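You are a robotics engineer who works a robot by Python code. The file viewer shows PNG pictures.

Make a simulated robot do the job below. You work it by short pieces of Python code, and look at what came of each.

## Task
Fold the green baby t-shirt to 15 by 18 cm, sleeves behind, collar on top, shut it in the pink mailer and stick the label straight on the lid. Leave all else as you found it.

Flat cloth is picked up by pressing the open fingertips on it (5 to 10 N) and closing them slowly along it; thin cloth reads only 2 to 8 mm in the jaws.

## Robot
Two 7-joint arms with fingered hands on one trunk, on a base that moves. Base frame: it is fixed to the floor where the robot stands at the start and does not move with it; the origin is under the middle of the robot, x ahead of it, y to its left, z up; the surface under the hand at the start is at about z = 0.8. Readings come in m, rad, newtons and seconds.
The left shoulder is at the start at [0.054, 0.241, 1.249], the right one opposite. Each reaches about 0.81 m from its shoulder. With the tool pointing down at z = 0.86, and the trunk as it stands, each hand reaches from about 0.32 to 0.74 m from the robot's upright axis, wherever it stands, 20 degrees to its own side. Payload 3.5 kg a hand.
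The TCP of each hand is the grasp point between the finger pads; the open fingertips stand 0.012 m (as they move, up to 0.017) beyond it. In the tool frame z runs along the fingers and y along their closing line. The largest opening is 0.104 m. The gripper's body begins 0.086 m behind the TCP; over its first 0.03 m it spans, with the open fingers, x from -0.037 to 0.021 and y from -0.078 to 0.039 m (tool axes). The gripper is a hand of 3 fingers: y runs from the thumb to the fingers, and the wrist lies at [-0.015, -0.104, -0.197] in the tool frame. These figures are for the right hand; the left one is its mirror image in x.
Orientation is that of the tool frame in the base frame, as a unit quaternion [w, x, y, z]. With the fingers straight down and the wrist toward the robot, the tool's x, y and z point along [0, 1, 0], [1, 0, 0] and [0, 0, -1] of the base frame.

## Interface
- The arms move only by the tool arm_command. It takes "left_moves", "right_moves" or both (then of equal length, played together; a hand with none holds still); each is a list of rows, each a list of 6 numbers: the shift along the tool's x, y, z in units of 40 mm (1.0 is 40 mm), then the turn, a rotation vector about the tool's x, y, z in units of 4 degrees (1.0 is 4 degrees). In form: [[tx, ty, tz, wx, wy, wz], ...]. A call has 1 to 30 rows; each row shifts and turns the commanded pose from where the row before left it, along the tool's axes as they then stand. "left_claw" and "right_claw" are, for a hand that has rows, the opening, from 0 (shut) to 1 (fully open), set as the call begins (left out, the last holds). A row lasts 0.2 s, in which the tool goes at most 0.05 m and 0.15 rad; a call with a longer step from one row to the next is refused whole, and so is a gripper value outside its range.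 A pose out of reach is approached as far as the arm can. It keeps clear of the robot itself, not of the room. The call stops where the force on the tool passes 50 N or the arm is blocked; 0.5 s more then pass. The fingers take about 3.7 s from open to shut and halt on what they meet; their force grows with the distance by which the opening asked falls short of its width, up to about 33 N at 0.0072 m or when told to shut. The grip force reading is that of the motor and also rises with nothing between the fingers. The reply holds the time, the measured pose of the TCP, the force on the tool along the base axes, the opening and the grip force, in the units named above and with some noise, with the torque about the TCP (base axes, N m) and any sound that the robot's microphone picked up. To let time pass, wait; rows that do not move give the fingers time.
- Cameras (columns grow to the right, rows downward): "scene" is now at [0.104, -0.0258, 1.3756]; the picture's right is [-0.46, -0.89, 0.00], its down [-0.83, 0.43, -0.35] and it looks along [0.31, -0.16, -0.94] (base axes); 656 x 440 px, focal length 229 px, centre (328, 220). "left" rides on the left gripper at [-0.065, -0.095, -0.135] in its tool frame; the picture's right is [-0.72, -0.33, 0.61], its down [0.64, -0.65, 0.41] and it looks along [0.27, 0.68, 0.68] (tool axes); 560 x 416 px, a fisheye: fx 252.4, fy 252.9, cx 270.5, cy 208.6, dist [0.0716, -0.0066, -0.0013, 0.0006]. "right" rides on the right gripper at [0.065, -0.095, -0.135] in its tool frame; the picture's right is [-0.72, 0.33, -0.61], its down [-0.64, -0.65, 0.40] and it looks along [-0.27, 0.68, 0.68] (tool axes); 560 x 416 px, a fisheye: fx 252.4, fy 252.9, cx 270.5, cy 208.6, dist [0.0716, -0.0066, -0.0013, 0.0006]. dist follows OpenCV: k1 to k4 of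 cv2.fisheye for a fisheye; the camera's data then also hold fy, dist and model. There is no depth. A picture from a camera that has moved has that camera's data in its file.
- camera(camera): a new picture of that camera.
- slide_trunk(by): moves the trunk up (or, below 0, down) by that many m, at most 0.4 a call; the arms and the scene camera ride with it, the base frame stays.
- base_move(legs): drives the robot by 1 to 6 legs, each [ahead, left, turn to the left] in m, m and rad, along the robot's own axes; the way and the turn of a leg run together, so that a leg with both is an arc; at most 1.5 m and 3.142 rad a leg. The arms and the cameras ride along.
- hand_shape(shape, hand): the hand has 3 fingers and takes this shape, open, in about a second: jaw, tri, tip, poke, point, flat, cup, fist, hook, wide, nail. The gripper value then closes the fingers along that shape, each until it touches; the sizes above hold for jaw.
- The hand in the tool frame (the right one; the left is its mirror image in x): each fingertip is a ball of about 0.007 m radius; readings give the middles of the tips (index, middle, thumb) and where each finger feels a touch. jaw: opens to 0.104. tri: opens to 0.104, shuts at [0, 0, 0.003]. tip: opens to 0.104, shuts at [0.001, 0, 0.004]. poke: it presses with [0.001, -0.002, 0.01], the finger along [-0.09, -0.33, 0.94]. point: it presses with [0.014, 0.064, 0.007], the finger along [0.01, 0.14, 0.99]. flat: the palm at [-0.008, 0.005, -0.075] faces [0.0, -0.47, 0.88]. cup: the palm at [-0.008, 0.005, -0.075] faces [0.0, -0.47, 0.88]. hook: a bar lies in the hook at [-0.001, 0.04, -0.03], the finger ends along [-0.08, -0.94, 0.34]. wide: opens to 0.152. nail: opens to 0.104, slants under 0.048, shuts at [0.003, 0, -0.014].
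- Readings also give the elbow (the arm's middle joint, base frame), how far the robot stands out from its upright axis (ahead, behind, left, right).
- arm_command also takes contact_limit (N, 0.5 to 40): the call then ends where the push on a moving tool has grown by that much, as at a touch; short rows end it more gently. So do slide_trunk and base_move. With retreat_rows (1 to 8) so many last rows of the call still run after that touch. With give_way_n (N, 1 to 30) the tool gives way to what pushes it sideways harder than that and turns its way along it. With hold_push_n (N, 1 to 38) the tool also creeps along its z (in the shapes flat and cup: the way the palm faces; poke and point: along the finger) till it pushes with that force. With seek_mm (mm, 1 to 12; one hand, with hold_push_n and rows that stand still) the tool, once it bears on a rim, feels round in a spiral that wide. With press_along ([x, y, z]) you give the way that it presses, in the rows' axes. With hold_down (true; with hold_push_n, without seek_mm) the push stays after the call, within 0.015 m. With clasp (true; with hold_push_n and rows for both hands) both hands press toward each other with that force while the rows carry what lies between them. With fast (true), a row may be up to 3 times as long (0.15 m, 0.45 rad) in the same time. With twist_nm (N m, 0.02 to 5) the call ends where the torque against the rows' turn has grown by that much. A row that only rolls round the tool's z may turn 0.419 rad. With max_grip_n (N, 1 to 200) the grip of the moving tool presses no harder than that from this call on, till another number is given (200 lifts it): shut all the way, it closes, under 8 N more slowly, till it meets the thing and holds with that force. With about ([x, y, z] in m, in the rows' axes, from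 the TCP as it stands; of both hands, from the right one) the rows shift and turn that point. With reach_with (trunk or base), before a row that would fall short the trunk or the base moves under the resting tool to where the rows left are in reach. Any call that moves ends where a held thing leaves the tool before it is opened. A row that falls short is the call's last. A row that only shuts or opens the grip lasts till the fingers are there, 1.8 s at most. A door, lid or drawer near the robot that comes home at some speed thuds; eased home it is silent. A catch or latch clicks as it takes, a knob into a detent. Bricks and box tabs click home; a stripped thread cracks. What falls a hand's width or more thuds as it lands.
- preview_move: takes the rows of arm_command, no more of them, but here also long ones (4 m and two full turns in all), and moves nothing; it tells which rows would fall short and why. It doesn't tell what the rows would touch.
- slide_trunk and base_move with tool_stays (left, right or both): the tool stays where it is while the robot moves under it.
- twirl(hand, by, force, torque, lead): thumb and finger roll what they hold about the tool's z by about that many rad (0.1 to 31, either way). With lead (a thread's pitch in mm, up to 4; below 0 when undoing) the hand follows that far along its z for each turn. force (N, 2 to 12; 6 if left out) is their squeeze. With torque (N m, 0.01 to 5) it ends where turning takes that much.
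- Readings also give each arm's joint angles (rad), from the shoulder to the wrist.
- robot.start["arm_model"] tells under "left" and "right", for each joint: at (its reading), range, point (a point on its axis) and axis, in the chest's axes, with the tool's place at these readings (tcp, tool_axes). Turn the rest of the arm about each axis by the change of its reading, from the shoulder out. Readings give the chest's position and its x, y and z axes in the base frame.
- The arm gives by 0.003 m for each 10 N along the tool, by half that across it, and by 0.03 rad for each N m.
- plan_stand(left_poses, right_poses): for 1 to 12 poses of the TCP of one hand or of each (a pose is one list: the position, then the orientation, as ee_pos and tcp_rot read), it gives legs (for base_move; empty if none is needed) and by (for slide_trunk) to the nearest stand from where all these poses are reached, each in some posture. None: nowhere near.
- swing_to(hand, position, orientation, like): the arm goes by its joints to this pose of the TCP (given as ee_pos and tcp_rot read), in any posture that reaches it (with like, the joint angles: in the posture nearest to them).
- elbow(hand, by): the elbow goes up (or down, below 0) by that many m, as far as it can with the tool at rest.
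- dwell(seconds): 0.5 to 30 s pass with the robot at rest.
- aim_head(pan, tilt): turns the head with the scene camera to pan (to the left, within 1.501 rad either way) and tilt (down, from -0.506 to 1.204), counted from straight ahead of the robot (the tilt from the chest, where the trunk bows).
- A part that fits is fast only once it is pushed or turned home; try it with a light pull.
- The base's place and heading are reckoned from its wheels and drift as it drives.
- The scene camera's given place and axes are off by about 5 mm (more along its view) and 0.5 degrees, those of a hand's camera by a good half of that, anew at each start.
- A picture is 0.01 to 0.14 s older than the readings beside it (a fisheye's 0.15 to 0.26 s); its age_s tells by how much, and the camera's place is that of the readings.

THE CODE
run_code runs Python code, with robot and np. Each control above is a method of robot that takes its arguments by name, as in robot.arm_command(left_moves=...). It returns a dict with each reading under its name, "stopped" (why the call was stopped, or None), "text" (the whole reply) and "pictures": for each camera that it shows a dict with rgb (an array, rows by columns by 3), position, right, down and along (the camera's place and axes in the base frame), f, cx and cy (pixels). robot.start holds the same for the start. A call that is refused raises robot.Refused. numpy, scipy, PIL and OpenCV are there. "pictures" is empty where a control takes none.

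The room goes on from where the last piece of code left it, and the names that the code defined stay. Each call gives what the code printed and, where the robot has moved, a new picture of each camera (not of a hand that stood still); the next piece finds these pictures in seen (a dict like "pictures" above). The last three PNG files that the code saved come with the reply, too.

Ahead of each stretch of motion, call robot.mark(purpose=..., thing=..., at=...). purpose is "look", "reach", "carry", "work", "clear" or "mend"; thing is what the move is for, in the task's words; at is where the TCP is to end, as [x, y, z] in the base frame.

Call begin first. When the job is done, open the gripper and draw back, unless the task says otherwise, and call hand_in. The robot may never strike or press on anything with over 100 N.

Request:
begin()

```text
The code runs in /workdir/runs/start0.
clock: 0.0
left_ee_pos: [0.5292, 0.0074, 1.1033]
left_tcp_rot: [-0.001, 0.707, 0.707, -0.001]
left_force: [0.0, 0.0, 0.0]
left_wrist_torque: [0.0, 0.0, 0.0]
left_gripper_width: 0.1036
left_finger_force: 0.1
left_shape: jaw
left_fingertips: [[-0.0068, 0.0583, 0.0031], [0.011, 0.0591, 0.004], [-0.0001, -0.0589, 0.002]]
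left_joint angles: [1.548, 0.227, -1.258, 1.663, 0.838, -1.707, 1.265]
left_elbow: [0.353, 0.282, 1.223]
right_ee_pos: [0.4531, -0.333, 1.0234]
right_tcp_rot: [-0.003, 0.708, 0.706, -0.001]
right_force: [0.0, 0.0, 0.0]
right_wrist_torque: [0.0, 0.0, 0.0]
right_gripper_width: 0.1036
right_finger_force: 0.0
right_shape: jaw
right_fingertips: [[0.0064, 0.0585, 0.0031], [-0.0105, 0.0589, 0.0038], [-0.0002, -0.0594, 0.0013]]
right_joint angles: [0.428, 0.852, -0.079, 2.196, 0.768, -1.648, 0.51]
right_elbow: [0.146, -0.466, 1.069]
trunk travel left (down, up): [-0.345, 0.409]
robot x, y, heading: [0.0013, -0.0015, 0.0]
stands out: [0.6, 0.24, 0.34, 0.54]
chest position: [0.034, -0.0, 1.2507]
chest axes: [[0.9955, 0.0, -0.0943], [0.0, 1.0, 0.0], [0.0943, 0.0, 0.9955]]
head pan, tilt: [-0.475, 1.21]
at 0 s; pictures: scene, right, left
```

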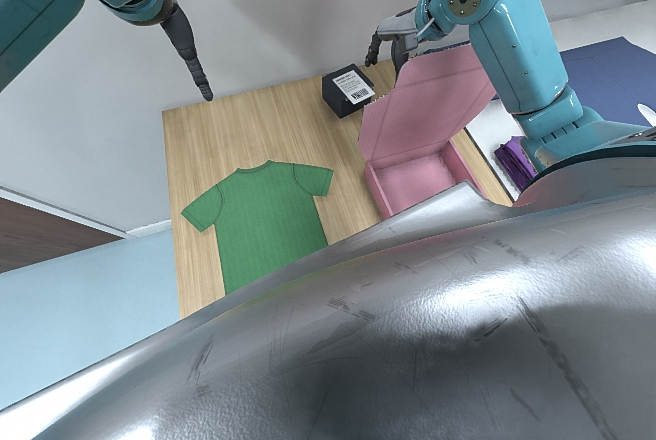

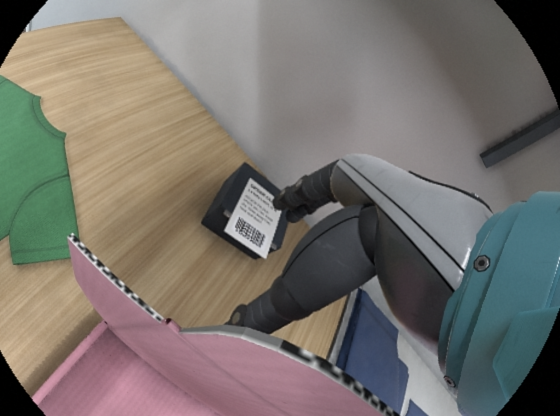

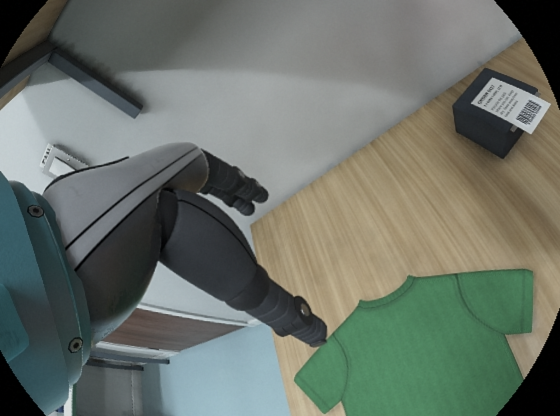

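```python
import numpy as np, cv2
from PIL import Image
s=robot.start
print(s.keys())
for k,v in s.items():
    if k not in('pictures','text'): print(k,v)
for c,p in s['pictures'].items():
    print(c,{k:(v if k!='rgb' else v.shape) for k,v in p.items()})
def up(p,name,sc=2,box=None):
    im=p['rgb'] if isinstance(p,dict) else p
    if box: im=im[box[1]:box[3],box[0]:box[2]]
    Image.fromarray(cv2.resize(im,None,fx=sc,fy=sc,interpolation=cv2.INTER_CUBIC)).save(name)
up(s['pictures']['scene'],'a.png',4,(150,20,560,310))
up(s['pictures']['right'],'b.png',2)
up(s['pictures']['left'],'c.png',2)
```

```text
dict_keys(['stopped', 'text', 'clock', 'left_ee_pos', 'left_tcp_rot', 'left_force', 'left_wrist_torque', 'left_gripper_width', 'left_finger_force', 'left_shape', 'left_fingertips', 'left_joint angles', 'left_elbow', 'right_ee_pos', 'right_tcp_rot', 'right_force', 'right_wrist_torque', 'right_gripper_width', 'right_finger_force', 'right_shape', 'right_fingertips', 'right_joint angles', 'right_elbow', 'trunk travel left (down, up)', 'robot x, y, heading', 'stands out', 'chest position', 'chest axes', 'head pan, tilt', 'pictures', 'arm_model'])
stopped None
clock 0.0
left_ee_pos [0.5292, 0.0074, 1.1033]
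left_tcp_rot [-0.001, 0.707, 0.707, -0.001]
left_force [0.0, 0.0, 0.0]
left_wrist_torque [0.0, 0.0, 0.0]
left_gripper_width 0.1036
left_finger_force 0.1
left_shape jaw
left_fingertips [[-0.0068, 0.0583, 0.0031], [0.011, 0.0591, 0.004], [-0.0001, -0.0589, 0.002]]
left_joint angles [1.548, 0.227, -1.258, 1.663, 0.838, -1.707, 1.265]
left_elbow [0.353, 0.282, 1.223]
right_ee_pos [0.4531, -0.333, 1.0234]
right_tcp_rot [-0.003, 0.708, 0.706, -0.001]
right_force [0.0, 0.0, 0.0]
right_wrist_torque [0.0, 0.0, 0.0]
right_gripper_width 0.1036
right_finger_force 0.0
right_shape jaw
right_fingertips [[0.0064, 0.0585, 0.0031], [-0.0105, 0.0589, 0.0038], [-0.0002, -0.0594, 0.0013]]
right_joint angles [0.428, 0.852, -0.079, 2.196, 0.768, -1.648, 0.51]
right_elbow [0.146, -0.466, 1.069]
trunk travel left (down, up) [-0.345, 0.409]
robot x, y, heading [0.0013, -0.0015, 0.0]
stands out [0.6, 0.24, 0.34, 0.54]
chest position [0.034, -0.0, 1.2507]
chest axes [[0.9955, 0.0, -0.0943], [0.0, 1.0, 0.0], [0.0943, 0.0, 0.9955]]
head pan, tilt [-0.475, 1.21]
arm_model {'left': {'at': [1.54846, 0.22637, -1.25891, 1.66382, 0.83811, -1.7078, 1.26501], 'range': [[-1.15192, 2.96706], [-0.40143, 2.56563], [-2.56563, 2.56563], [0.03491, 2.51327], [-2.86234, 2.86234], [-2.00713, 2.00713], [-3.00197, 3.00197]], 'point': [[0.02, 0.1735, 0.0], [0.02, 0.2405, 0.0], [0.1082, 0.2608, -0.002], [0.3202, 0.2816, 0.0021], [0.3601, 0.2014, 0.0292], [0.3846, 0.0226, 0.0865], [0.4216, 0.0226, 0.0459]], 'axis': [[0.0, -1.0, 0.0], [0.0224, 0.0, 0.9997], [-0.9742, -0.2244, 0.0219], [0.0475, -0.299, -0.9531], [-0.1291, 0.9443, -0.3027], [-0.7046, -0.3021, -0.6421], [-0.6736, 0.0002, 0.7391]], 'slides': [False, False, False, False, False, False, False], 'tcp': [0.5069, 0.0074, -0.1001], 'tool_axes': [[-0.0007, 1.0, -0.0009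], [0.9956, 0.0007, 0.0932], [0.0932, -0.0009, -0.9956]]}, 'right': {'at': [0.42778, 0.85224, -0.07906, 2.19475, 0.7676, -1.64689, 0.50929], 'range': [[-1.15192, 2.96706], [-0.40143, 2.56563], [-2.56563, 2.56563], [0.03491, 2.51327], [-2.86234, 2.86234], [-2.00713, 2.00713], [-3.00197, 3.00197]], 'point': [[0.02, -0.1735, 0.0], [0.02, -0.2405, 0.0], [0.0447, -0.3086, -0.0542], [0.1291, -0.4661, -0.1703], [0.2043, -0.4398, -0.1211], [0.3172, -0.3485, 0.0004], [0.3541, -0.3485, -0.0405]], 'axis': [[0.0, -1.0, 0.0], [-0.9099, 0.0, -0.4148], [0.273, -0.7528, -0.599], [-0.2394, -0.6562, 0.7156], [0.5966, 0.4821, 0.6416], [0.3596, -0.8753, 0.3233], [0.67, 0.0011, -0.7424]], 'slides': [False, False, False, False, False, False, False], 'tcp': [0.4387, -0.333, -0.1868], 'tool_axes': [[0.0026, 1.0, 0.0039], [0.9961, -0.003, 0.0883], [0.0883, 0.0036, -0.9961]]}}
scene {'position': array([ 0.104 , -0.0258,  1.3756]), 'right': array([-0.4565, -0.8897,  0.    ]), 'down': array([-0.8325,  0.4271, -0.3529]), 'along': array([ 0.314 , -0.1611, -0.9356]), 'f': 228.6, 'cx': 328.0, 'cy': 220.0, 'age_s': 0.055, 'rgb': (440, 656, 3)}
right {'position': array([ 0.3596, -0.2697,  1.1587]), 'right': array([ 0.328 , -0.7225,  0.6086]), 'down': array([-0.6568, -0.6374, -0.4029]), 'along': array([ 0.6791, -0.2675, -0.6835]), 'f': 252.4, 'cx': 270.5, 'cy': 208.6, 'fy': 252.9, 'dist': array([ 0.0716, -0.0066, -0.0013,  0.0006]), 'model': 'fisheye', 'age_s': 0.209, 'rgb': (416, 560, 3)}
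left {'position': array([ 0.4341, -0.0582,  1.238 ]), 'right': array([-0.3259, -0.7198, -0.6129]), 'down': array([-0.6539,  0.6398, -0.4038]), 'along': array([ 0.6828,  0.2692, -0.6793]), 'f': 252.4, 'cx': 270.5, 'cy': 208.6, 'fy': 252.9, 'dist': array([ 0.0716, -0.0066, -0.0013,  0.0006]), 'model': 'fisheye', 'age_s': 0.221, 'rgb': (416, 560, 3)}
at 0 s; pictures: a.png, b.png, c.png
```

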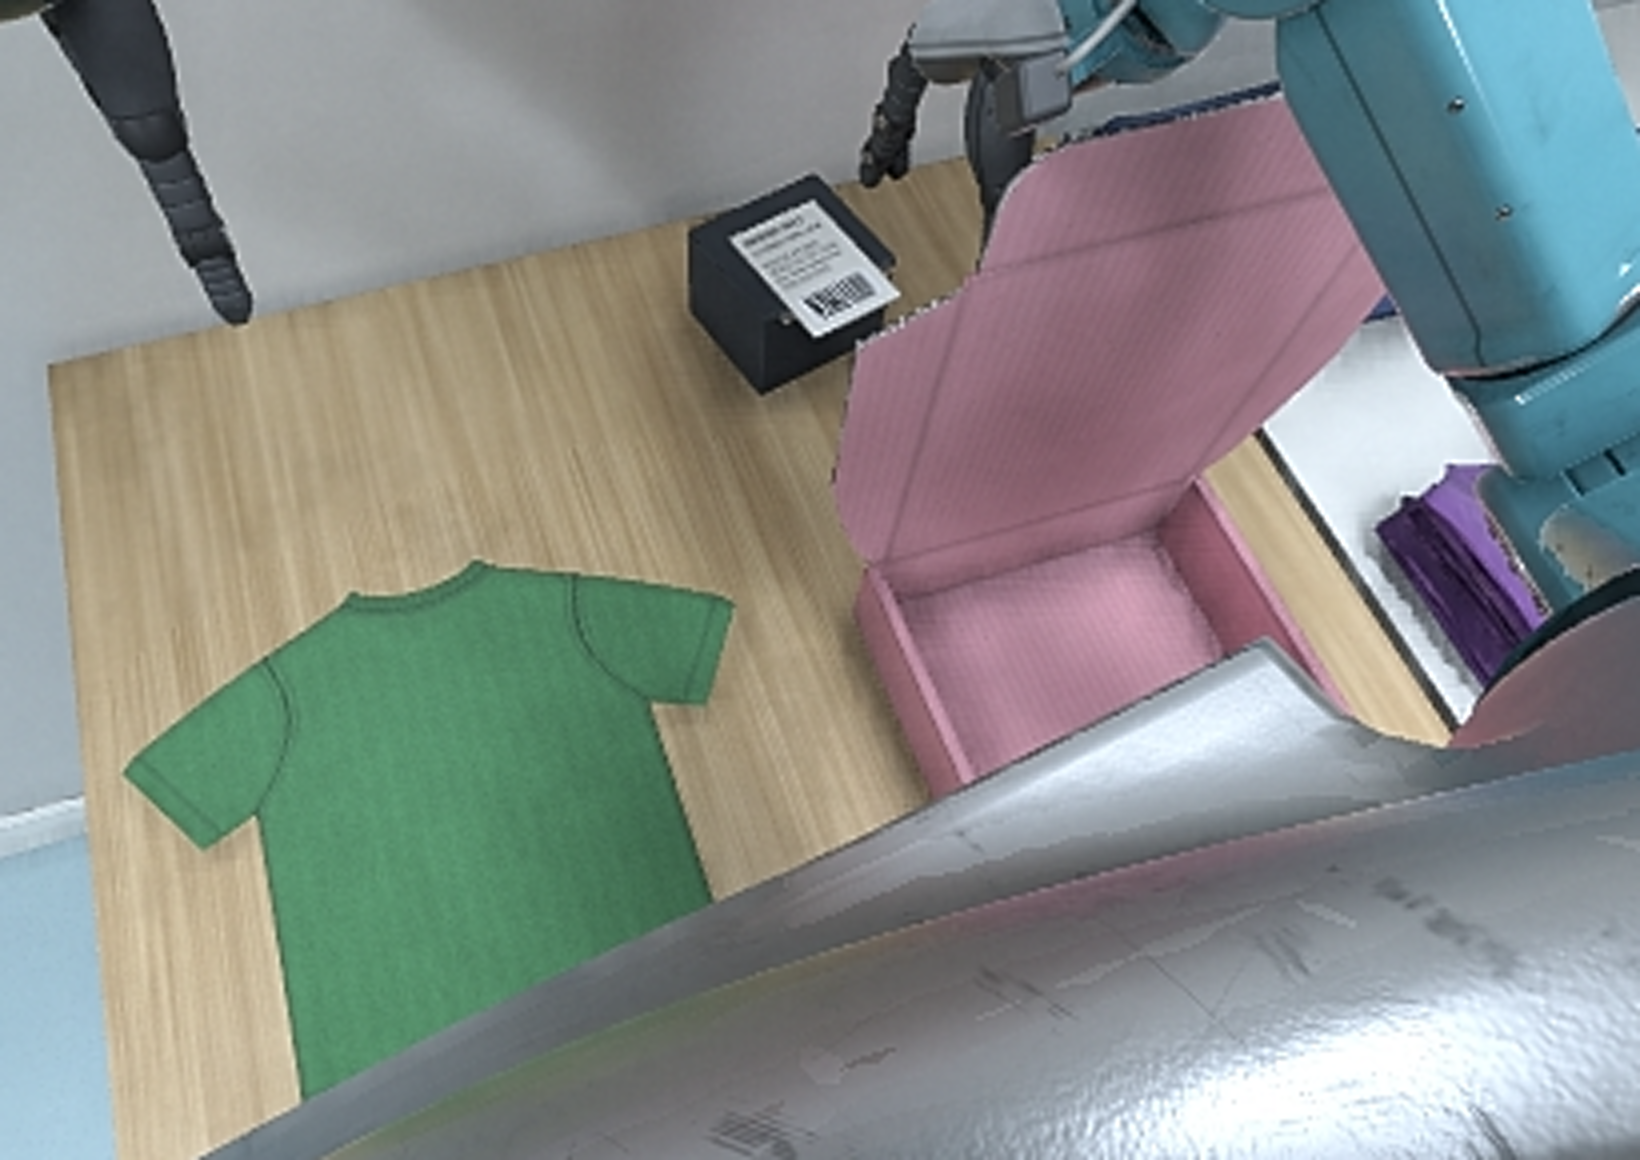

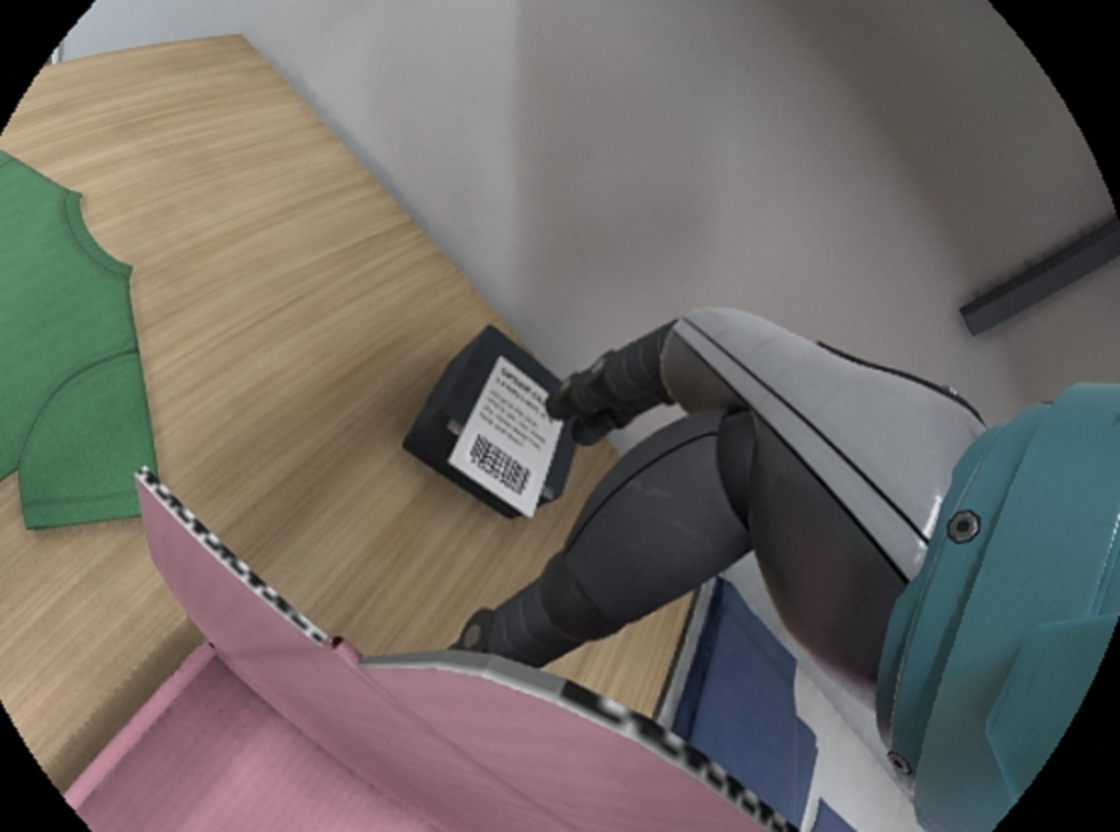

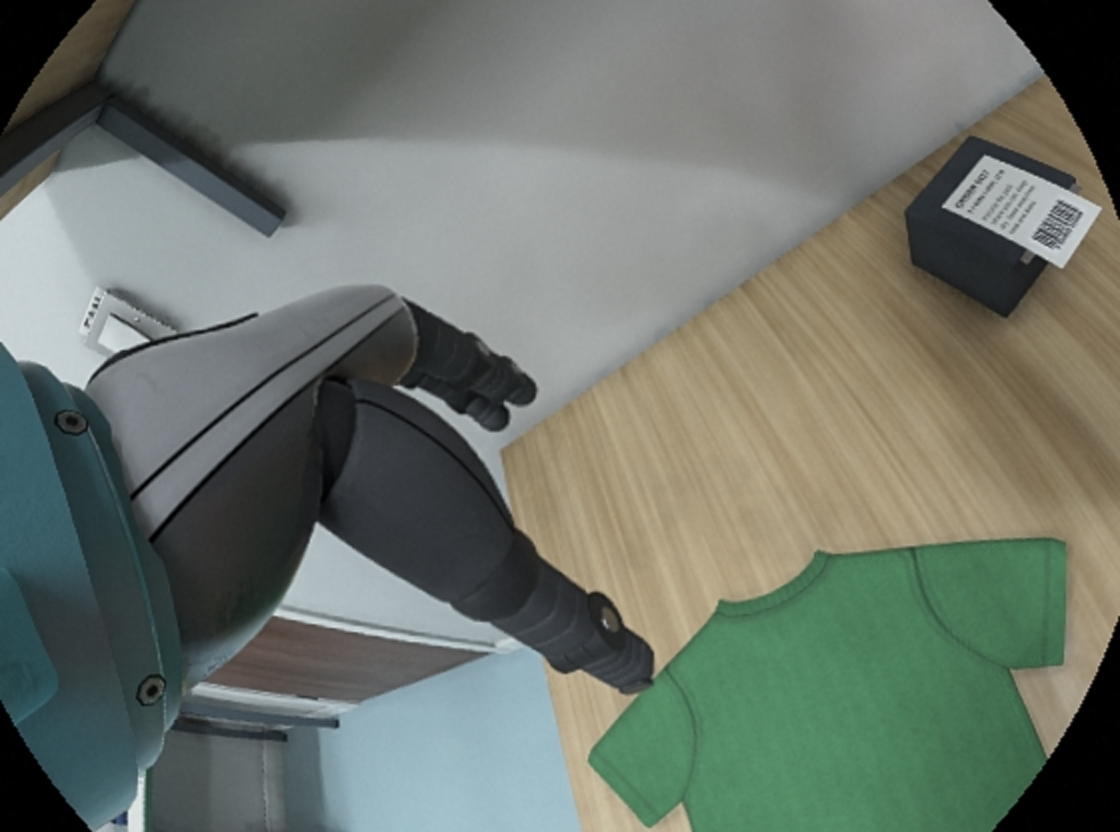

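```python
from scipy.spatial.transform import Rotation as Rot
def proj(p,P):
    P=np.asarray(P,float); d=P-np.array(p['position'])
    x=d@np.array(p['right']); y=d@np.array(p['down']); z=d@np.array(p['along'])
    if p.get('model')=='fisheye':
        r=np.hypot(x,y)+1e-12; th=np.arctan2(r,z); k=p['dist']
        td=th*(1+k[0]*th**2+k[1]*th**4+k[2]*th**6+k[3]*th**8)
        return np.stack([p['cx']+p['f']*td*x/r, p['cy']+p['fy']*td*y/r],-1)
    z=np.where(z>1e-6,z,1e-6)
    return np.stack([p['cx']+p['f']*x/z,p['cy']+p['f']*y/z],-1)
def ray(p,u,v):
    if p.get('model')=='fisheye':
        a=(u-p['cx'])/p['f']; b=(v-p['cy'])/p['fy']; td=np.hypot(a,b)+1e-12; th=td;k=p['dist']
        for _ in range(30): th=td/(1+k[0]*th**2+k[1]*th**4+k[2]*th**6+k[3]*th**8)
        d=np.array([np.sin(th)*a/td,np.sin(th)*b/td,np.cos(th)])
    else: d=np.array([(u-p['cx'])/p['f'],(v-p['cy'])/p['f'],1.])
    d=d[0]*np.array(p['right'])+d[1]*np.array(p['down'])+d[2]*np.array(p['along'])
    return d/np.linalg.norm(d)
def hit(p,u,v,z):
    d=ray(p,u,v); o=np.array(p['position']); return o+d*(z-o[2])/d[2]
def tri(*obs):
    A=np.zeros((3,3));b=np.zeros(3)
    for p,u,v in obs:
        d=ray(p,u,v);M=np.eye(3)-np.outer(d,d);A+=M;b+=M@np.array(p['position'])
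    X=np.linalg.solve(A,b)
    return X.round(4),[np.round(np.linalg.norm(proj(p,X)-[u,v]),1) for p,u,v in obs]
def top(p,z,name=None,xr=(0.15,0.85),yr=(-0.6,0.4),res=0.0008,grid=0.05):
    xs=np.arange(xr[1],xr[0],-res); ys=np.arange(yr[1],yr[0],-res)
    Y,X=np.meshgrid(ys,xs); uv=proj(p,np.stack([X,Y,np.full_like(X,z)],-1)).astype(np.float32)
    im=cv2.remap(p['rgb'],uv[...,0],uv[...,1],cv2.INTER_CUBIC)
    if grid:
        ov=im.copy()
        for x in np.arange(np.ceil(xr[0]/grid)*grid,xr[1],grid):
            r=int(round((xr[1]-x)/res)); cv2.line(ov,(0,r),(im.shape[1],r),(255,255,0),1); cv2.putText(im,'%.2f'%x,(2,r-2),0,0.45,(255,0,0),1);cv2.putText(ov,'%.2f'%x,(2,r-2),0,0.45,(255,0,0),1)
        for y in np.arange(np.ceil(yr[0]/grid)*grid,yr[1],grid):
            c=int(round((yr[1]-y)/res)); cv2.line(ov,(c,0),(c,im.shape[0]),(255,255,0),1); cv2.putText(im,'%.2f'%y,(c+2,12),0,0.45,(255,0,0),1);cv2.putText(ov,'%.2f'%y,(c+2,12),0,0.45,(255,0,0),1)
        im=cv2.addWeighted(im,0.7,ov,0.3,0)
    if name: Image.fromarray(im).save(name)
    return im
S0=s['pictures']
sc=lambda x,y:(S0['scene'],150+(x+.5)/4-.5,20+(y+.5)/4-.5)
rr=lambda x,y:(S0['right'],(x+.5)/2-.5,(y+.5)/2-.5)
ll=lambda x,y:(S0['left'],(x+.5)/2-.5,(y+.5)/2-.5)
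print('collar L',tri(sc(353,593),rr(82,194),ll(720,600)))
print('collar R',tri(sc(477,560),rr(132,267),ll(819,550)))
print('sleeveR low',tri(sc(707,704),rr(26,528),ll(1062,664)))
print('armpitR',tri(sc(652,704),rr(18,472),ll(1009,668)))
print('table corner',tri(sc(49,365),rr(241,35),ll(500,449)))
print('label',tri(sc(728,237),rr(501,356),ll(942,207)),tri(sc(815,337),rr(450,461),ll(1061,267)),tri(sc(900,295),rr(531,517),ll(1101,208)),tri(sc(814,199),ll(986,155)))
print('lid', tri(sc(858,346),rr(136,476)), tri(sc(866,567),rr(209,644)), tri(sc(978,275),rr(360,660)))
top(S0['scene'],0.8,'a.png');top(S0['left'],0.8,'b.png');top(S0['right'],0.8,'c.png');
```

```text
collar L (array([0.5573, 0.0375, 0.8061]), [np.float64(0.9), np.float64(1.6), np.float64(1.6)])
collar R (array([ 0.5412, -0.054 ,  0.8086]), [np.float64(0.6), np.float64(1.3), np.float64(1.0)])
sleeveR low (array([ 0.3584, -0.1489,  0.812 ]), [np.float64(0.9), np.float64(0.4), np.float64(1.9)])
armpitR (array([ 0.3797, -0.1174,  0.8039]), [np.float64(0.7), np.float64(0.6), np.float64(1.3)])
table corner (array([0.878 , 0.1853, 0.8018]), [np.float64(1.4), np.float64(2.2), np.float64(0.8)])
label (array([ 0.664 , -0.3244,  0.8806]), [np.float64(1.7), np.float64(2.5), np.float64(0.8)]) (array([ 0.5518, -0.3353,  0.8796]), [np.float64(1.1), np.float64(2.1), np.float64(1.1)]) (array([ 0.5572, -0.4084,  0.8808]), [np.float64(1.4), np.float64(2.5), np.float64(1.0)]) (array([ 0.6719, -0.4022,  0.8815]), [np.float64(1.0), np.float64(1.5)])
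lid (array([ 0.3803, -0.2425,  1.0556]), [np.float64(0.1), np.float64(0.6)]) (array([ 0.3733, -0.2769,  0.8704]), [np.float64(0.3), np.float64(0.8)]) (array([ 0.3725, -0.2932,  1.0793]), [np.float64(1.0), np.float64(5.5)])
at 0 s; pictures: a.png, b.png, c.png
```

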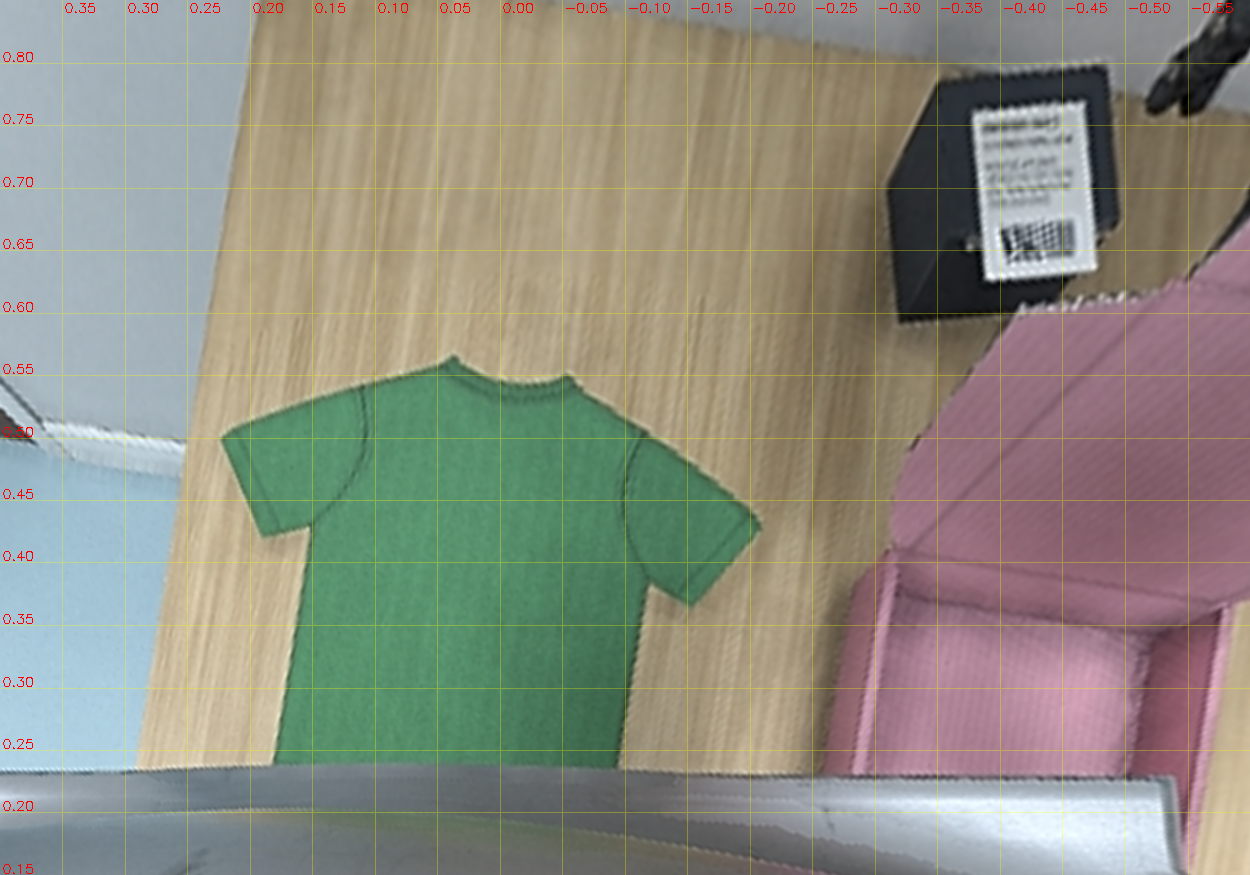

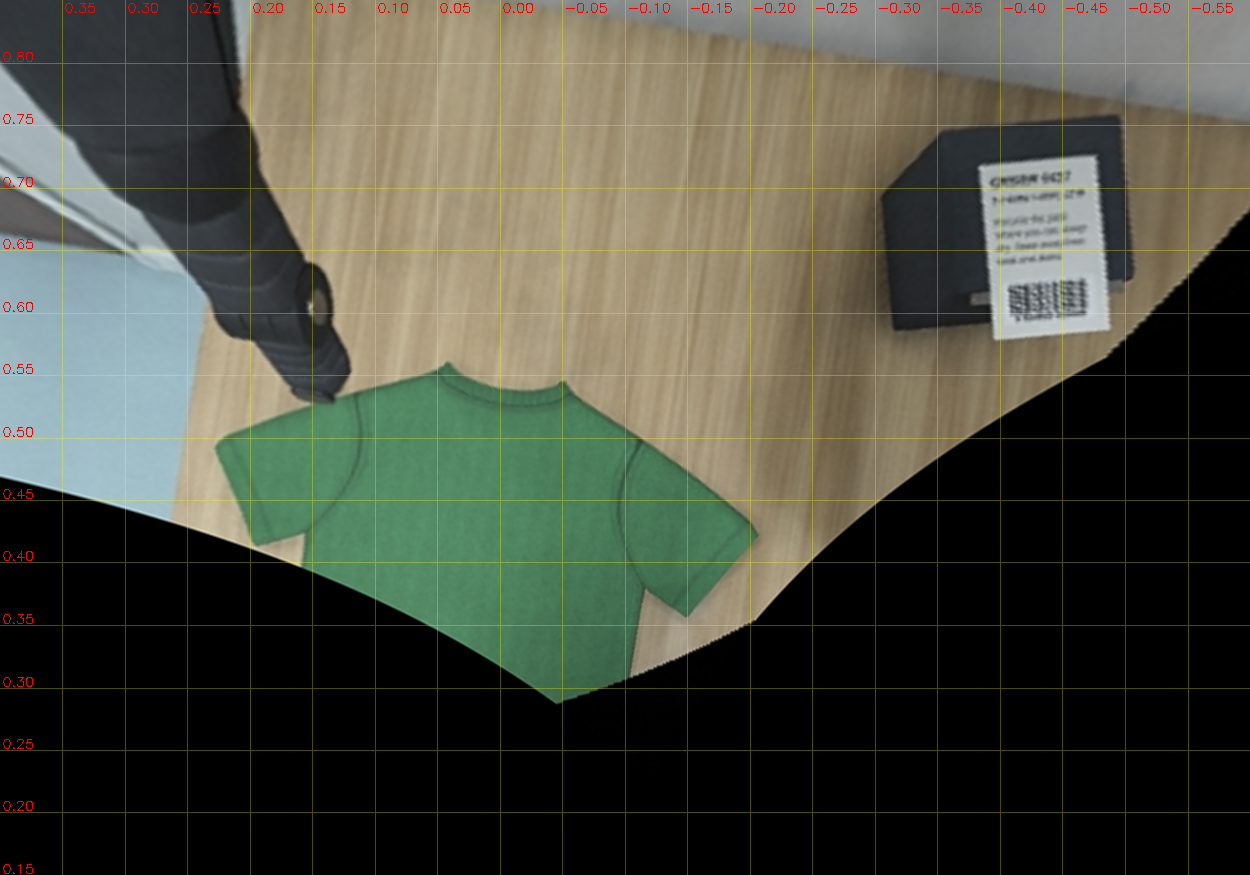

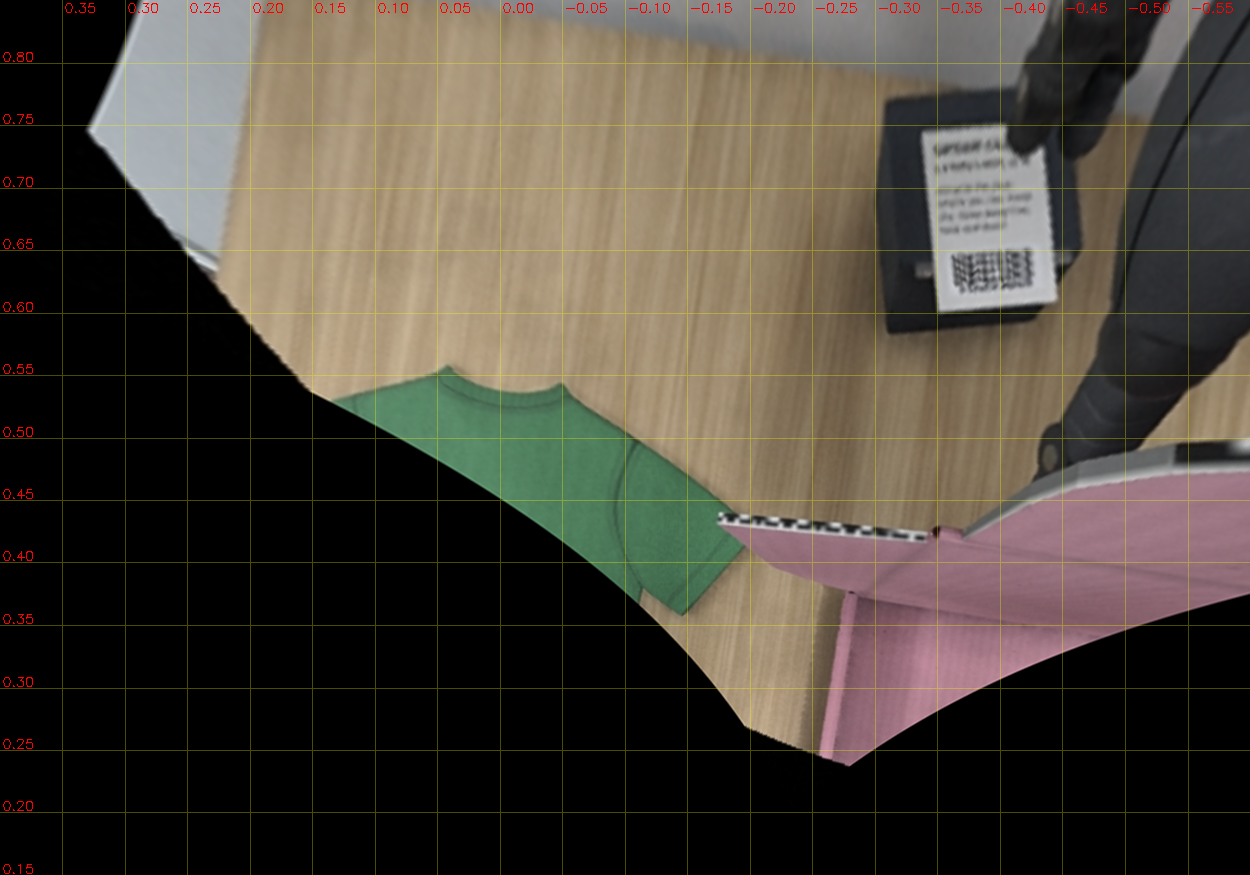

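```python
from scipy.spatial.transform import Slerp
from scipy.interpolate import PchipInterpolator
last=dict(s)
def q2R(q): return Rot.from_quat([q[1],q[2],q[3],q[0]]).as_matrix()
def R2q(R):
    q=Rot.from_matrix(R).as_quat(); return [float(q[3]),float(q[0]),float(q[1]),float(q[2])]
def pose(h): return np.array(last[h+'_ee_pos']),q2R(last[h+'_tcp_rot'])
def Rz(a): return Rot.from_euler('z',a,degrees=True).as_matrix()
def Rax(ax,a): ax=np.array(ax,float); return Rot.from_rotvec(ax/np.linalg.norm(ax)*np.radians(a)).as_matrix()
RD=np.array([[0,1,0],[1,0,0],[0,0,-1.]]).T
def upd(r,show=True):
    for k,v in r.items():
        if k!='pictures': last[k]=v
    if show:
        print('t',r.get('clock'),'stopped',r.get('stopped'))
        for h in('left','right'):
            if h+'_ee_pos' in r: print(' ',h,r[h+'_ee_pos'],r[h+'_tcp_rot'],'F',r[h+'_force'],'w',r[h+'_gripper_width'],'g',r[h+'_finger_force'],'el',r[h+'_elbow'])
        ex=[k for k in r if k not in s and k!='pictures']
        for k in ex: print('  ',k,r[k])
    return r
def rows_from(p0,R0,poses):
    out=[];p,R=np.array(p0,float),R0
    for q,Q in poses:
        out.append([float(x) for x in np.r_[R.T@(q-p)/0.04,np.degrees(Rot.from_matrix(R.T@Q).as_rotvec())/4]]);p,R=q,Q
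    return out
def sample(p0,R0,wps,n=None,step=0.035,astep=0.12,ease=True):
    P=np.array([p0]+[w[0] for w in wps],float);Rs=[R0]
    for w in wps: Rs.append(Rs[-1] if w[1] is None else w[1])
    d=[max(np.linalg.norm(P[i+1]-P[i])/step,Rot.from_matrix(Rs[i].T@Rs[i+1]).magnitude()/astep,1e-3) for i in range(len(wps))]
    t=np.r_[0,np.cumsum(d)]
    if n is None: n=max(1,int(np.ceil(t[-1]*(1.15 if ease else 1))))
    f=PchipInterpolator(t,P);g=Slerp(t,Rot.from_matrix(Rs))
    a=np.arange(1,n+1)/n
    if ease: a=0.7*a+0.3*(1-np.cos(np.pi*a))/2
    tt=np.clip(a*t[-1],0,t[-1])
    return [(f(x),g(x).as_matrix()) for x in tt]
def plan(left=None,right=None,n=None,start=None,**k):
    W={h:w for h,w in(('left',left),('right',right)) if w is not None}
    st={h:(start[h] if start and h in start else pose(h)) for h in W}
    if n is None: n=max(len(sample(*st[h],w,**k)) for h,w in W.items())
    return {h+'_moves':rows_from(*st[h],sample(*st[h],w,n=n,**k)) for h,w in W.items()}
def go(left=None,right=None,n=None,step=0.035,astep=0.12,ease=True,start=None,**kw):
    m=plan(left,right,n,start=start,step=step,astep=astep,ease=ease);N=len(next(iter(m.values())))
    k=int(np.ceil(N/30));L=int(np.ceil(N/k))
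    for i in range(0,N,L):
        r=robot.arm_command(**{a:b[i:i+L] for a,b in m.items()},**kw); upd(r,show=(i+L>=N or bool(r['stopped'])))
        if r['stopped']: break
    return r
def pv(left=None,right=None,n=None,**k):
    m=plan(left,right,n,**k)
    if len(next(iter(m.values())))>30: m=plan(left,right,30,**k)
    r=robot.preview_move(**m); print(r['text']); return r
AM=s['arm_model']
def fk(h,q,cp=None,cA=None):
    m=AM[h];R=np.eye(3);t=np.zeros(3);pts=[]
    for i in range(7):
        a=np.array(m['axis'][i]);a=a/np.linalg.norm(a);c=np.array(m['point'][i])
        pts.append(R@c+t)
        Ri=Rot.from_rotvec(a*(q[i]-m['at'][i])).as_matrix()
        t=R@(c-Ri@c)+t;R=R@Ri
    p=R@np.array(m['tcp'])+t;T=R@np.array(m['tool_axes']).T
    cp=np.array(last['chest position']) if cp is None else cp
    cA=np.array(last['chest axes']).T if cA is None else cA
    return cA@p+cp,cA@T,np.array([cA@x+cp for x in pts])
for h in('left','right'): print(fk(h,last[h+'_joint angles']))
# table heading
a=hit(*sc(49,365),0.8);b=hit(*sc(116,1150),0.8);c=hit(*sc(965,157),0.8)
print(a,b,c,np.degrees(np.arctan2(*(a-b)[[1,0]])),np.degrees(np.arctan2(*(a-c)[[1,0]]))-90)
for nm,xy in dict(cl=(353,593),cr=(477,560),sl=(123,773),sll=(205,851),al=(258,816),hl=(302,1096),sr=(735,603),srl=(707,704),ar=(652,704),hr=(712,900)).items(): print(nm,hit(*sc(*xy),0.803).round(4))
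pv(left=[([0.50,0.26,1.12],None)],right=[([0.475,-0.32,1.10],None),([0.485,-0.25,1.165],None),([0.48,-0.19,1.17],None)])
```

```text
(array([0.52955894, 0.00761055, 1.10330844]), array([[-0.00185868,  0.99990704, -0.0012576 ],
       [ 0.99999653,  0.00177511, -0.00225946],
       [-0.00218793, -0.00126098, -0.99990623]]), array([[0.05391   , 0.1735    , 1.248814  ],
       [0.05391   , 0.2405    , 1.248814  ],
       [0.14150703, 0.26085558, 1.23846694],
       [0.35292037, 0.28179691, 1.22248602],
       [0.3953291 , 0.20167883, 1.24574218],
       [0.42541977, 0.02296639, 1.300597  ],
       [0.4584179 , 0.02294228, 1.25668551]]))
(array([ 0.45286884, -0.3326753 ,  1.02356148]), array([[ 0.00265272,  0.99994462, -0.00611045],
       [ 0.99999979, -0.00269464,  0.00387793],
       [ 0.00391681, -0.00611011, -0.99994271]]), array([[ 0.05391   , -0.1735    ,  1.248814  ],
       [ 0.05391   , -0.2405    ,  1.248814  ],
       [ 0.07340552, -0.3085857 ,  1.19251754],
       [ 0.14651674, -0.46605307,  1.0689627 ],
       [ 0.22594711, -0.43967789,  1.11093689],
       [ 0.34958901, -0.34826201,  1.22138039],
       [ 0.38246259, -0.34823966,  1.17718218]]))
[0.8866933  0.18546696 0.8       ] [0.2626824  0.28781299 0.8       ] [ 0.75364039 -0.61814075  0.8       ] -9.314336653892138 -9.401146194120088
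cl [0.5619 0.036  0.803 ]
cr [ 0.5471 -0.0556  0.803 ]
sl [0.4971 0.222  0.803 ]
sll [0.4176 0.1882 0.803 ]
al [0.4253 0.1499 0.803 ]
hl [0.2411 0.1798 0.803 ]
sr [ 0.4266 -0.2089  0.803 ]
srl [ 0.3629 -0.1535  0.803 ]
ar [ 0.3804 -0.1194  0.803 ]
hr [ 0.2364 -0.0926  0.803 ]
every row is in reach
left fingertips at the last pose, as now bent (base frame): [[0.558, 0.254, 1.117], [0.559, 0.271, 1.116], [0.441, 0.26, 1.118]]
right fingertips at the last pose, as now bent (base frame): [[0.538, -0.184, 1.167], [0.539, -0.201, 1.166], [0.421, -0.19, 1.168]]
at 0 s; pictures: scene
```

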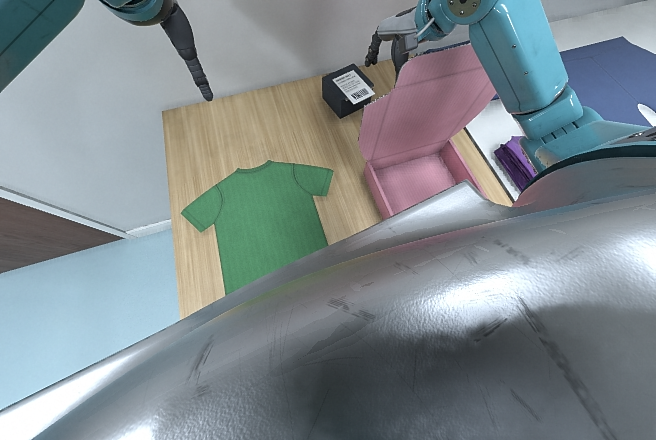

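```python
robot.mark(purpose="reach",thing="green baby t-shirt",at=[0.48,-0.19,1.17])
go(left=[([0.50,0.26,1.12],None)],right=[([0.475,-0.32,1.10],None),([0.485,-0.25,1.165],None),([0.48,-0.19,1.17],None)])
print(last['right_joint angles'],last['left_joint angles'])
robot.mark(purpose="reach",thing="green baby t-shirt",at=[0.32,-0.16,1.17])
r=upd(robot.base_move(legs=[[-0.14,0.092,np.radians(-9.35)]]));print(r['text'])
```

```text
t 2.3 stopped None
  left [0.4997, 0.2601, 1.1195] [0.001, 0.707, 0.707, -0.001] F [0.1, 0.0, 0.3] w 0.1036 g 0.1 el [0.233, 0.483, 1.221]
  right [0.4796, -0.1899, 1.1704] [-0.001, 0.708, 0.706, -0.002] F [0.2, -0.1, -0.6] w 0.1036 g 0.1 el [0.289, -0.43, 1.227]
   left joints allow a turn about the tool's z of [3.316, -2.618]
   right joints allow a turn about the tool's z of [2.443, -3.316]
[1.499, 0.754, -0.935, 2.073, 1.077, -1.841, 1.066] [1.429, 1.011, -1.045, 2.053, 1.075, -1.543, 0.929]
t 4.0 stopped None
  left [0.4031, 0.2763, 1.1204] [0.001, 0.763, 0.646, -0.001] F [0.2, -0.2, 0.0] w 0.1036 g 0.1 el [0.179, 0.539, 1.222]
  right [0.3089, -0.164, 1.1709] [-0.001, 0.764, 0.645, -0.001] F [-0.4, 0.7, -0.6] w 0.1036 g 0.0 el [0.082, -0.37, 1.227]
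clock: 4.0
left_ee_pos: [0.4031, 0.2763, 1.1204]
left_tcp_rot: [0.001, 0.763, 0.646, -0.001]
left_force: [0.2, -0.2, 0.0]
left_wrist_torque: [0.04, 0.04, -0.01]
left_gripper_width: 0.1036
left_finger_force: 0.1
left_shape: jaw
left_fingertips: [[-0.0068, 0.0583, 0.0031], [0.011, 0.0591, 0.004], [-0.0001, -0.0589, 0.002]]
left_joint angles: [1.433, 1.007, -1.045, 2.053, 1.075, -1.546, 0.93]
left_elbow: [0.179, 0.539, 1.222]
right_ee_pos: [0.3089, -0.164, 1.1709]
right_tcp_rot: [-0.001, 0.764, 0.645, -0.001]
right_force: [-0.4, 0.7, -0.6]
right_wrist_torque: [-0.09, -0.09, -0.06]
right_gripper_width: 0.1036
right_finger_force: 0.0
right_shape: jaw
right_fingertips: [[0.0064, 0.0585, 0.0031], [-0.0105, 0.0589, 0.0038], [-0.0002, -0.0594, 0.0013]]
right_joint angles: [1.497, 0.754, -0.932, 2.072, 1.077, -1.841, 1.065]
right_elbow: [0.082, -0.37, 1.227]
trunk travel left (down, up): [-0.346, 0.409]
robot x, y, heading: [-0.1338, 0.1013, -0.169]
stands out: [0.58, 0.24, 0.56, 0.5]
chest position: [-0.0996, 0.0974, 1.2515]
chest axes: [[0.9819, -0.1648, -0.093], [0.1655, 0.9862, -0.0003], [0.0918, -0.0151, 0.9957]]
head pan, tilt: [-0.475, 1.21]
at 4 s; pictures: scene, right, left
```

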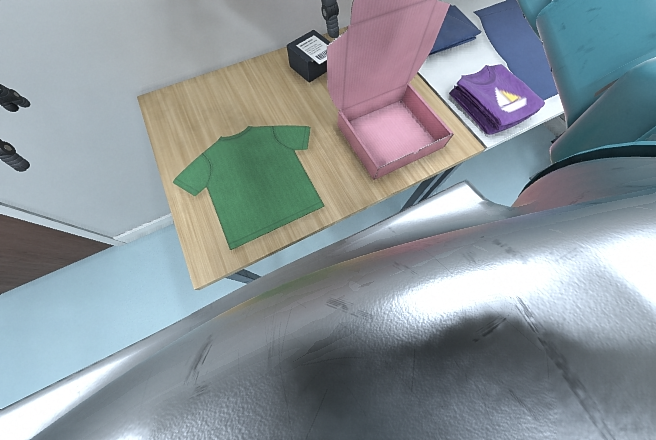

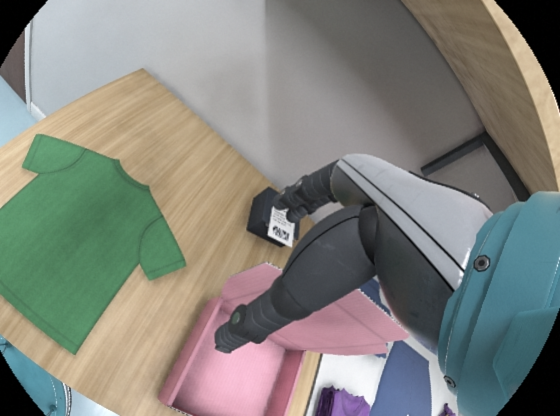

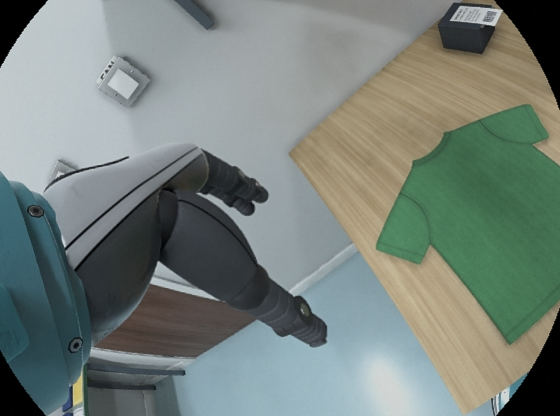

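```python
S1=dict(seen)
TH=-9.35; RT=Rz(TH)
def B(p): return RT@np.array(p,float)      # table frame -> base frame
def T(p): return (RT.T@np.array(p,float))
def tcam(p):
    q=dict(p)
    for k in('position','right','down','along'): q[k]=RT.T@np.array(p[k])
    return q
S1t={k:tcam(v) for k,v in S1.items()};S0t={k:tcam(v) for k,v in S0.items()}
top(S1t['scene'],0.803,'a.png',xr=(0.05,0.75),yr=(-0.6,0.4));top(S1t['right'],0.803,'b.png',xr=(0.05,0.75),yr=(-0.6,0.4));
up(S1['scene'],'c.png',6,(280,0,560,200))
print(T([-0.1338,0.1013,0]))
```

```text
[-0.14848008  0.07821635  0.        ]
at 4 s; pictures: a.png, b.png, c.png
```

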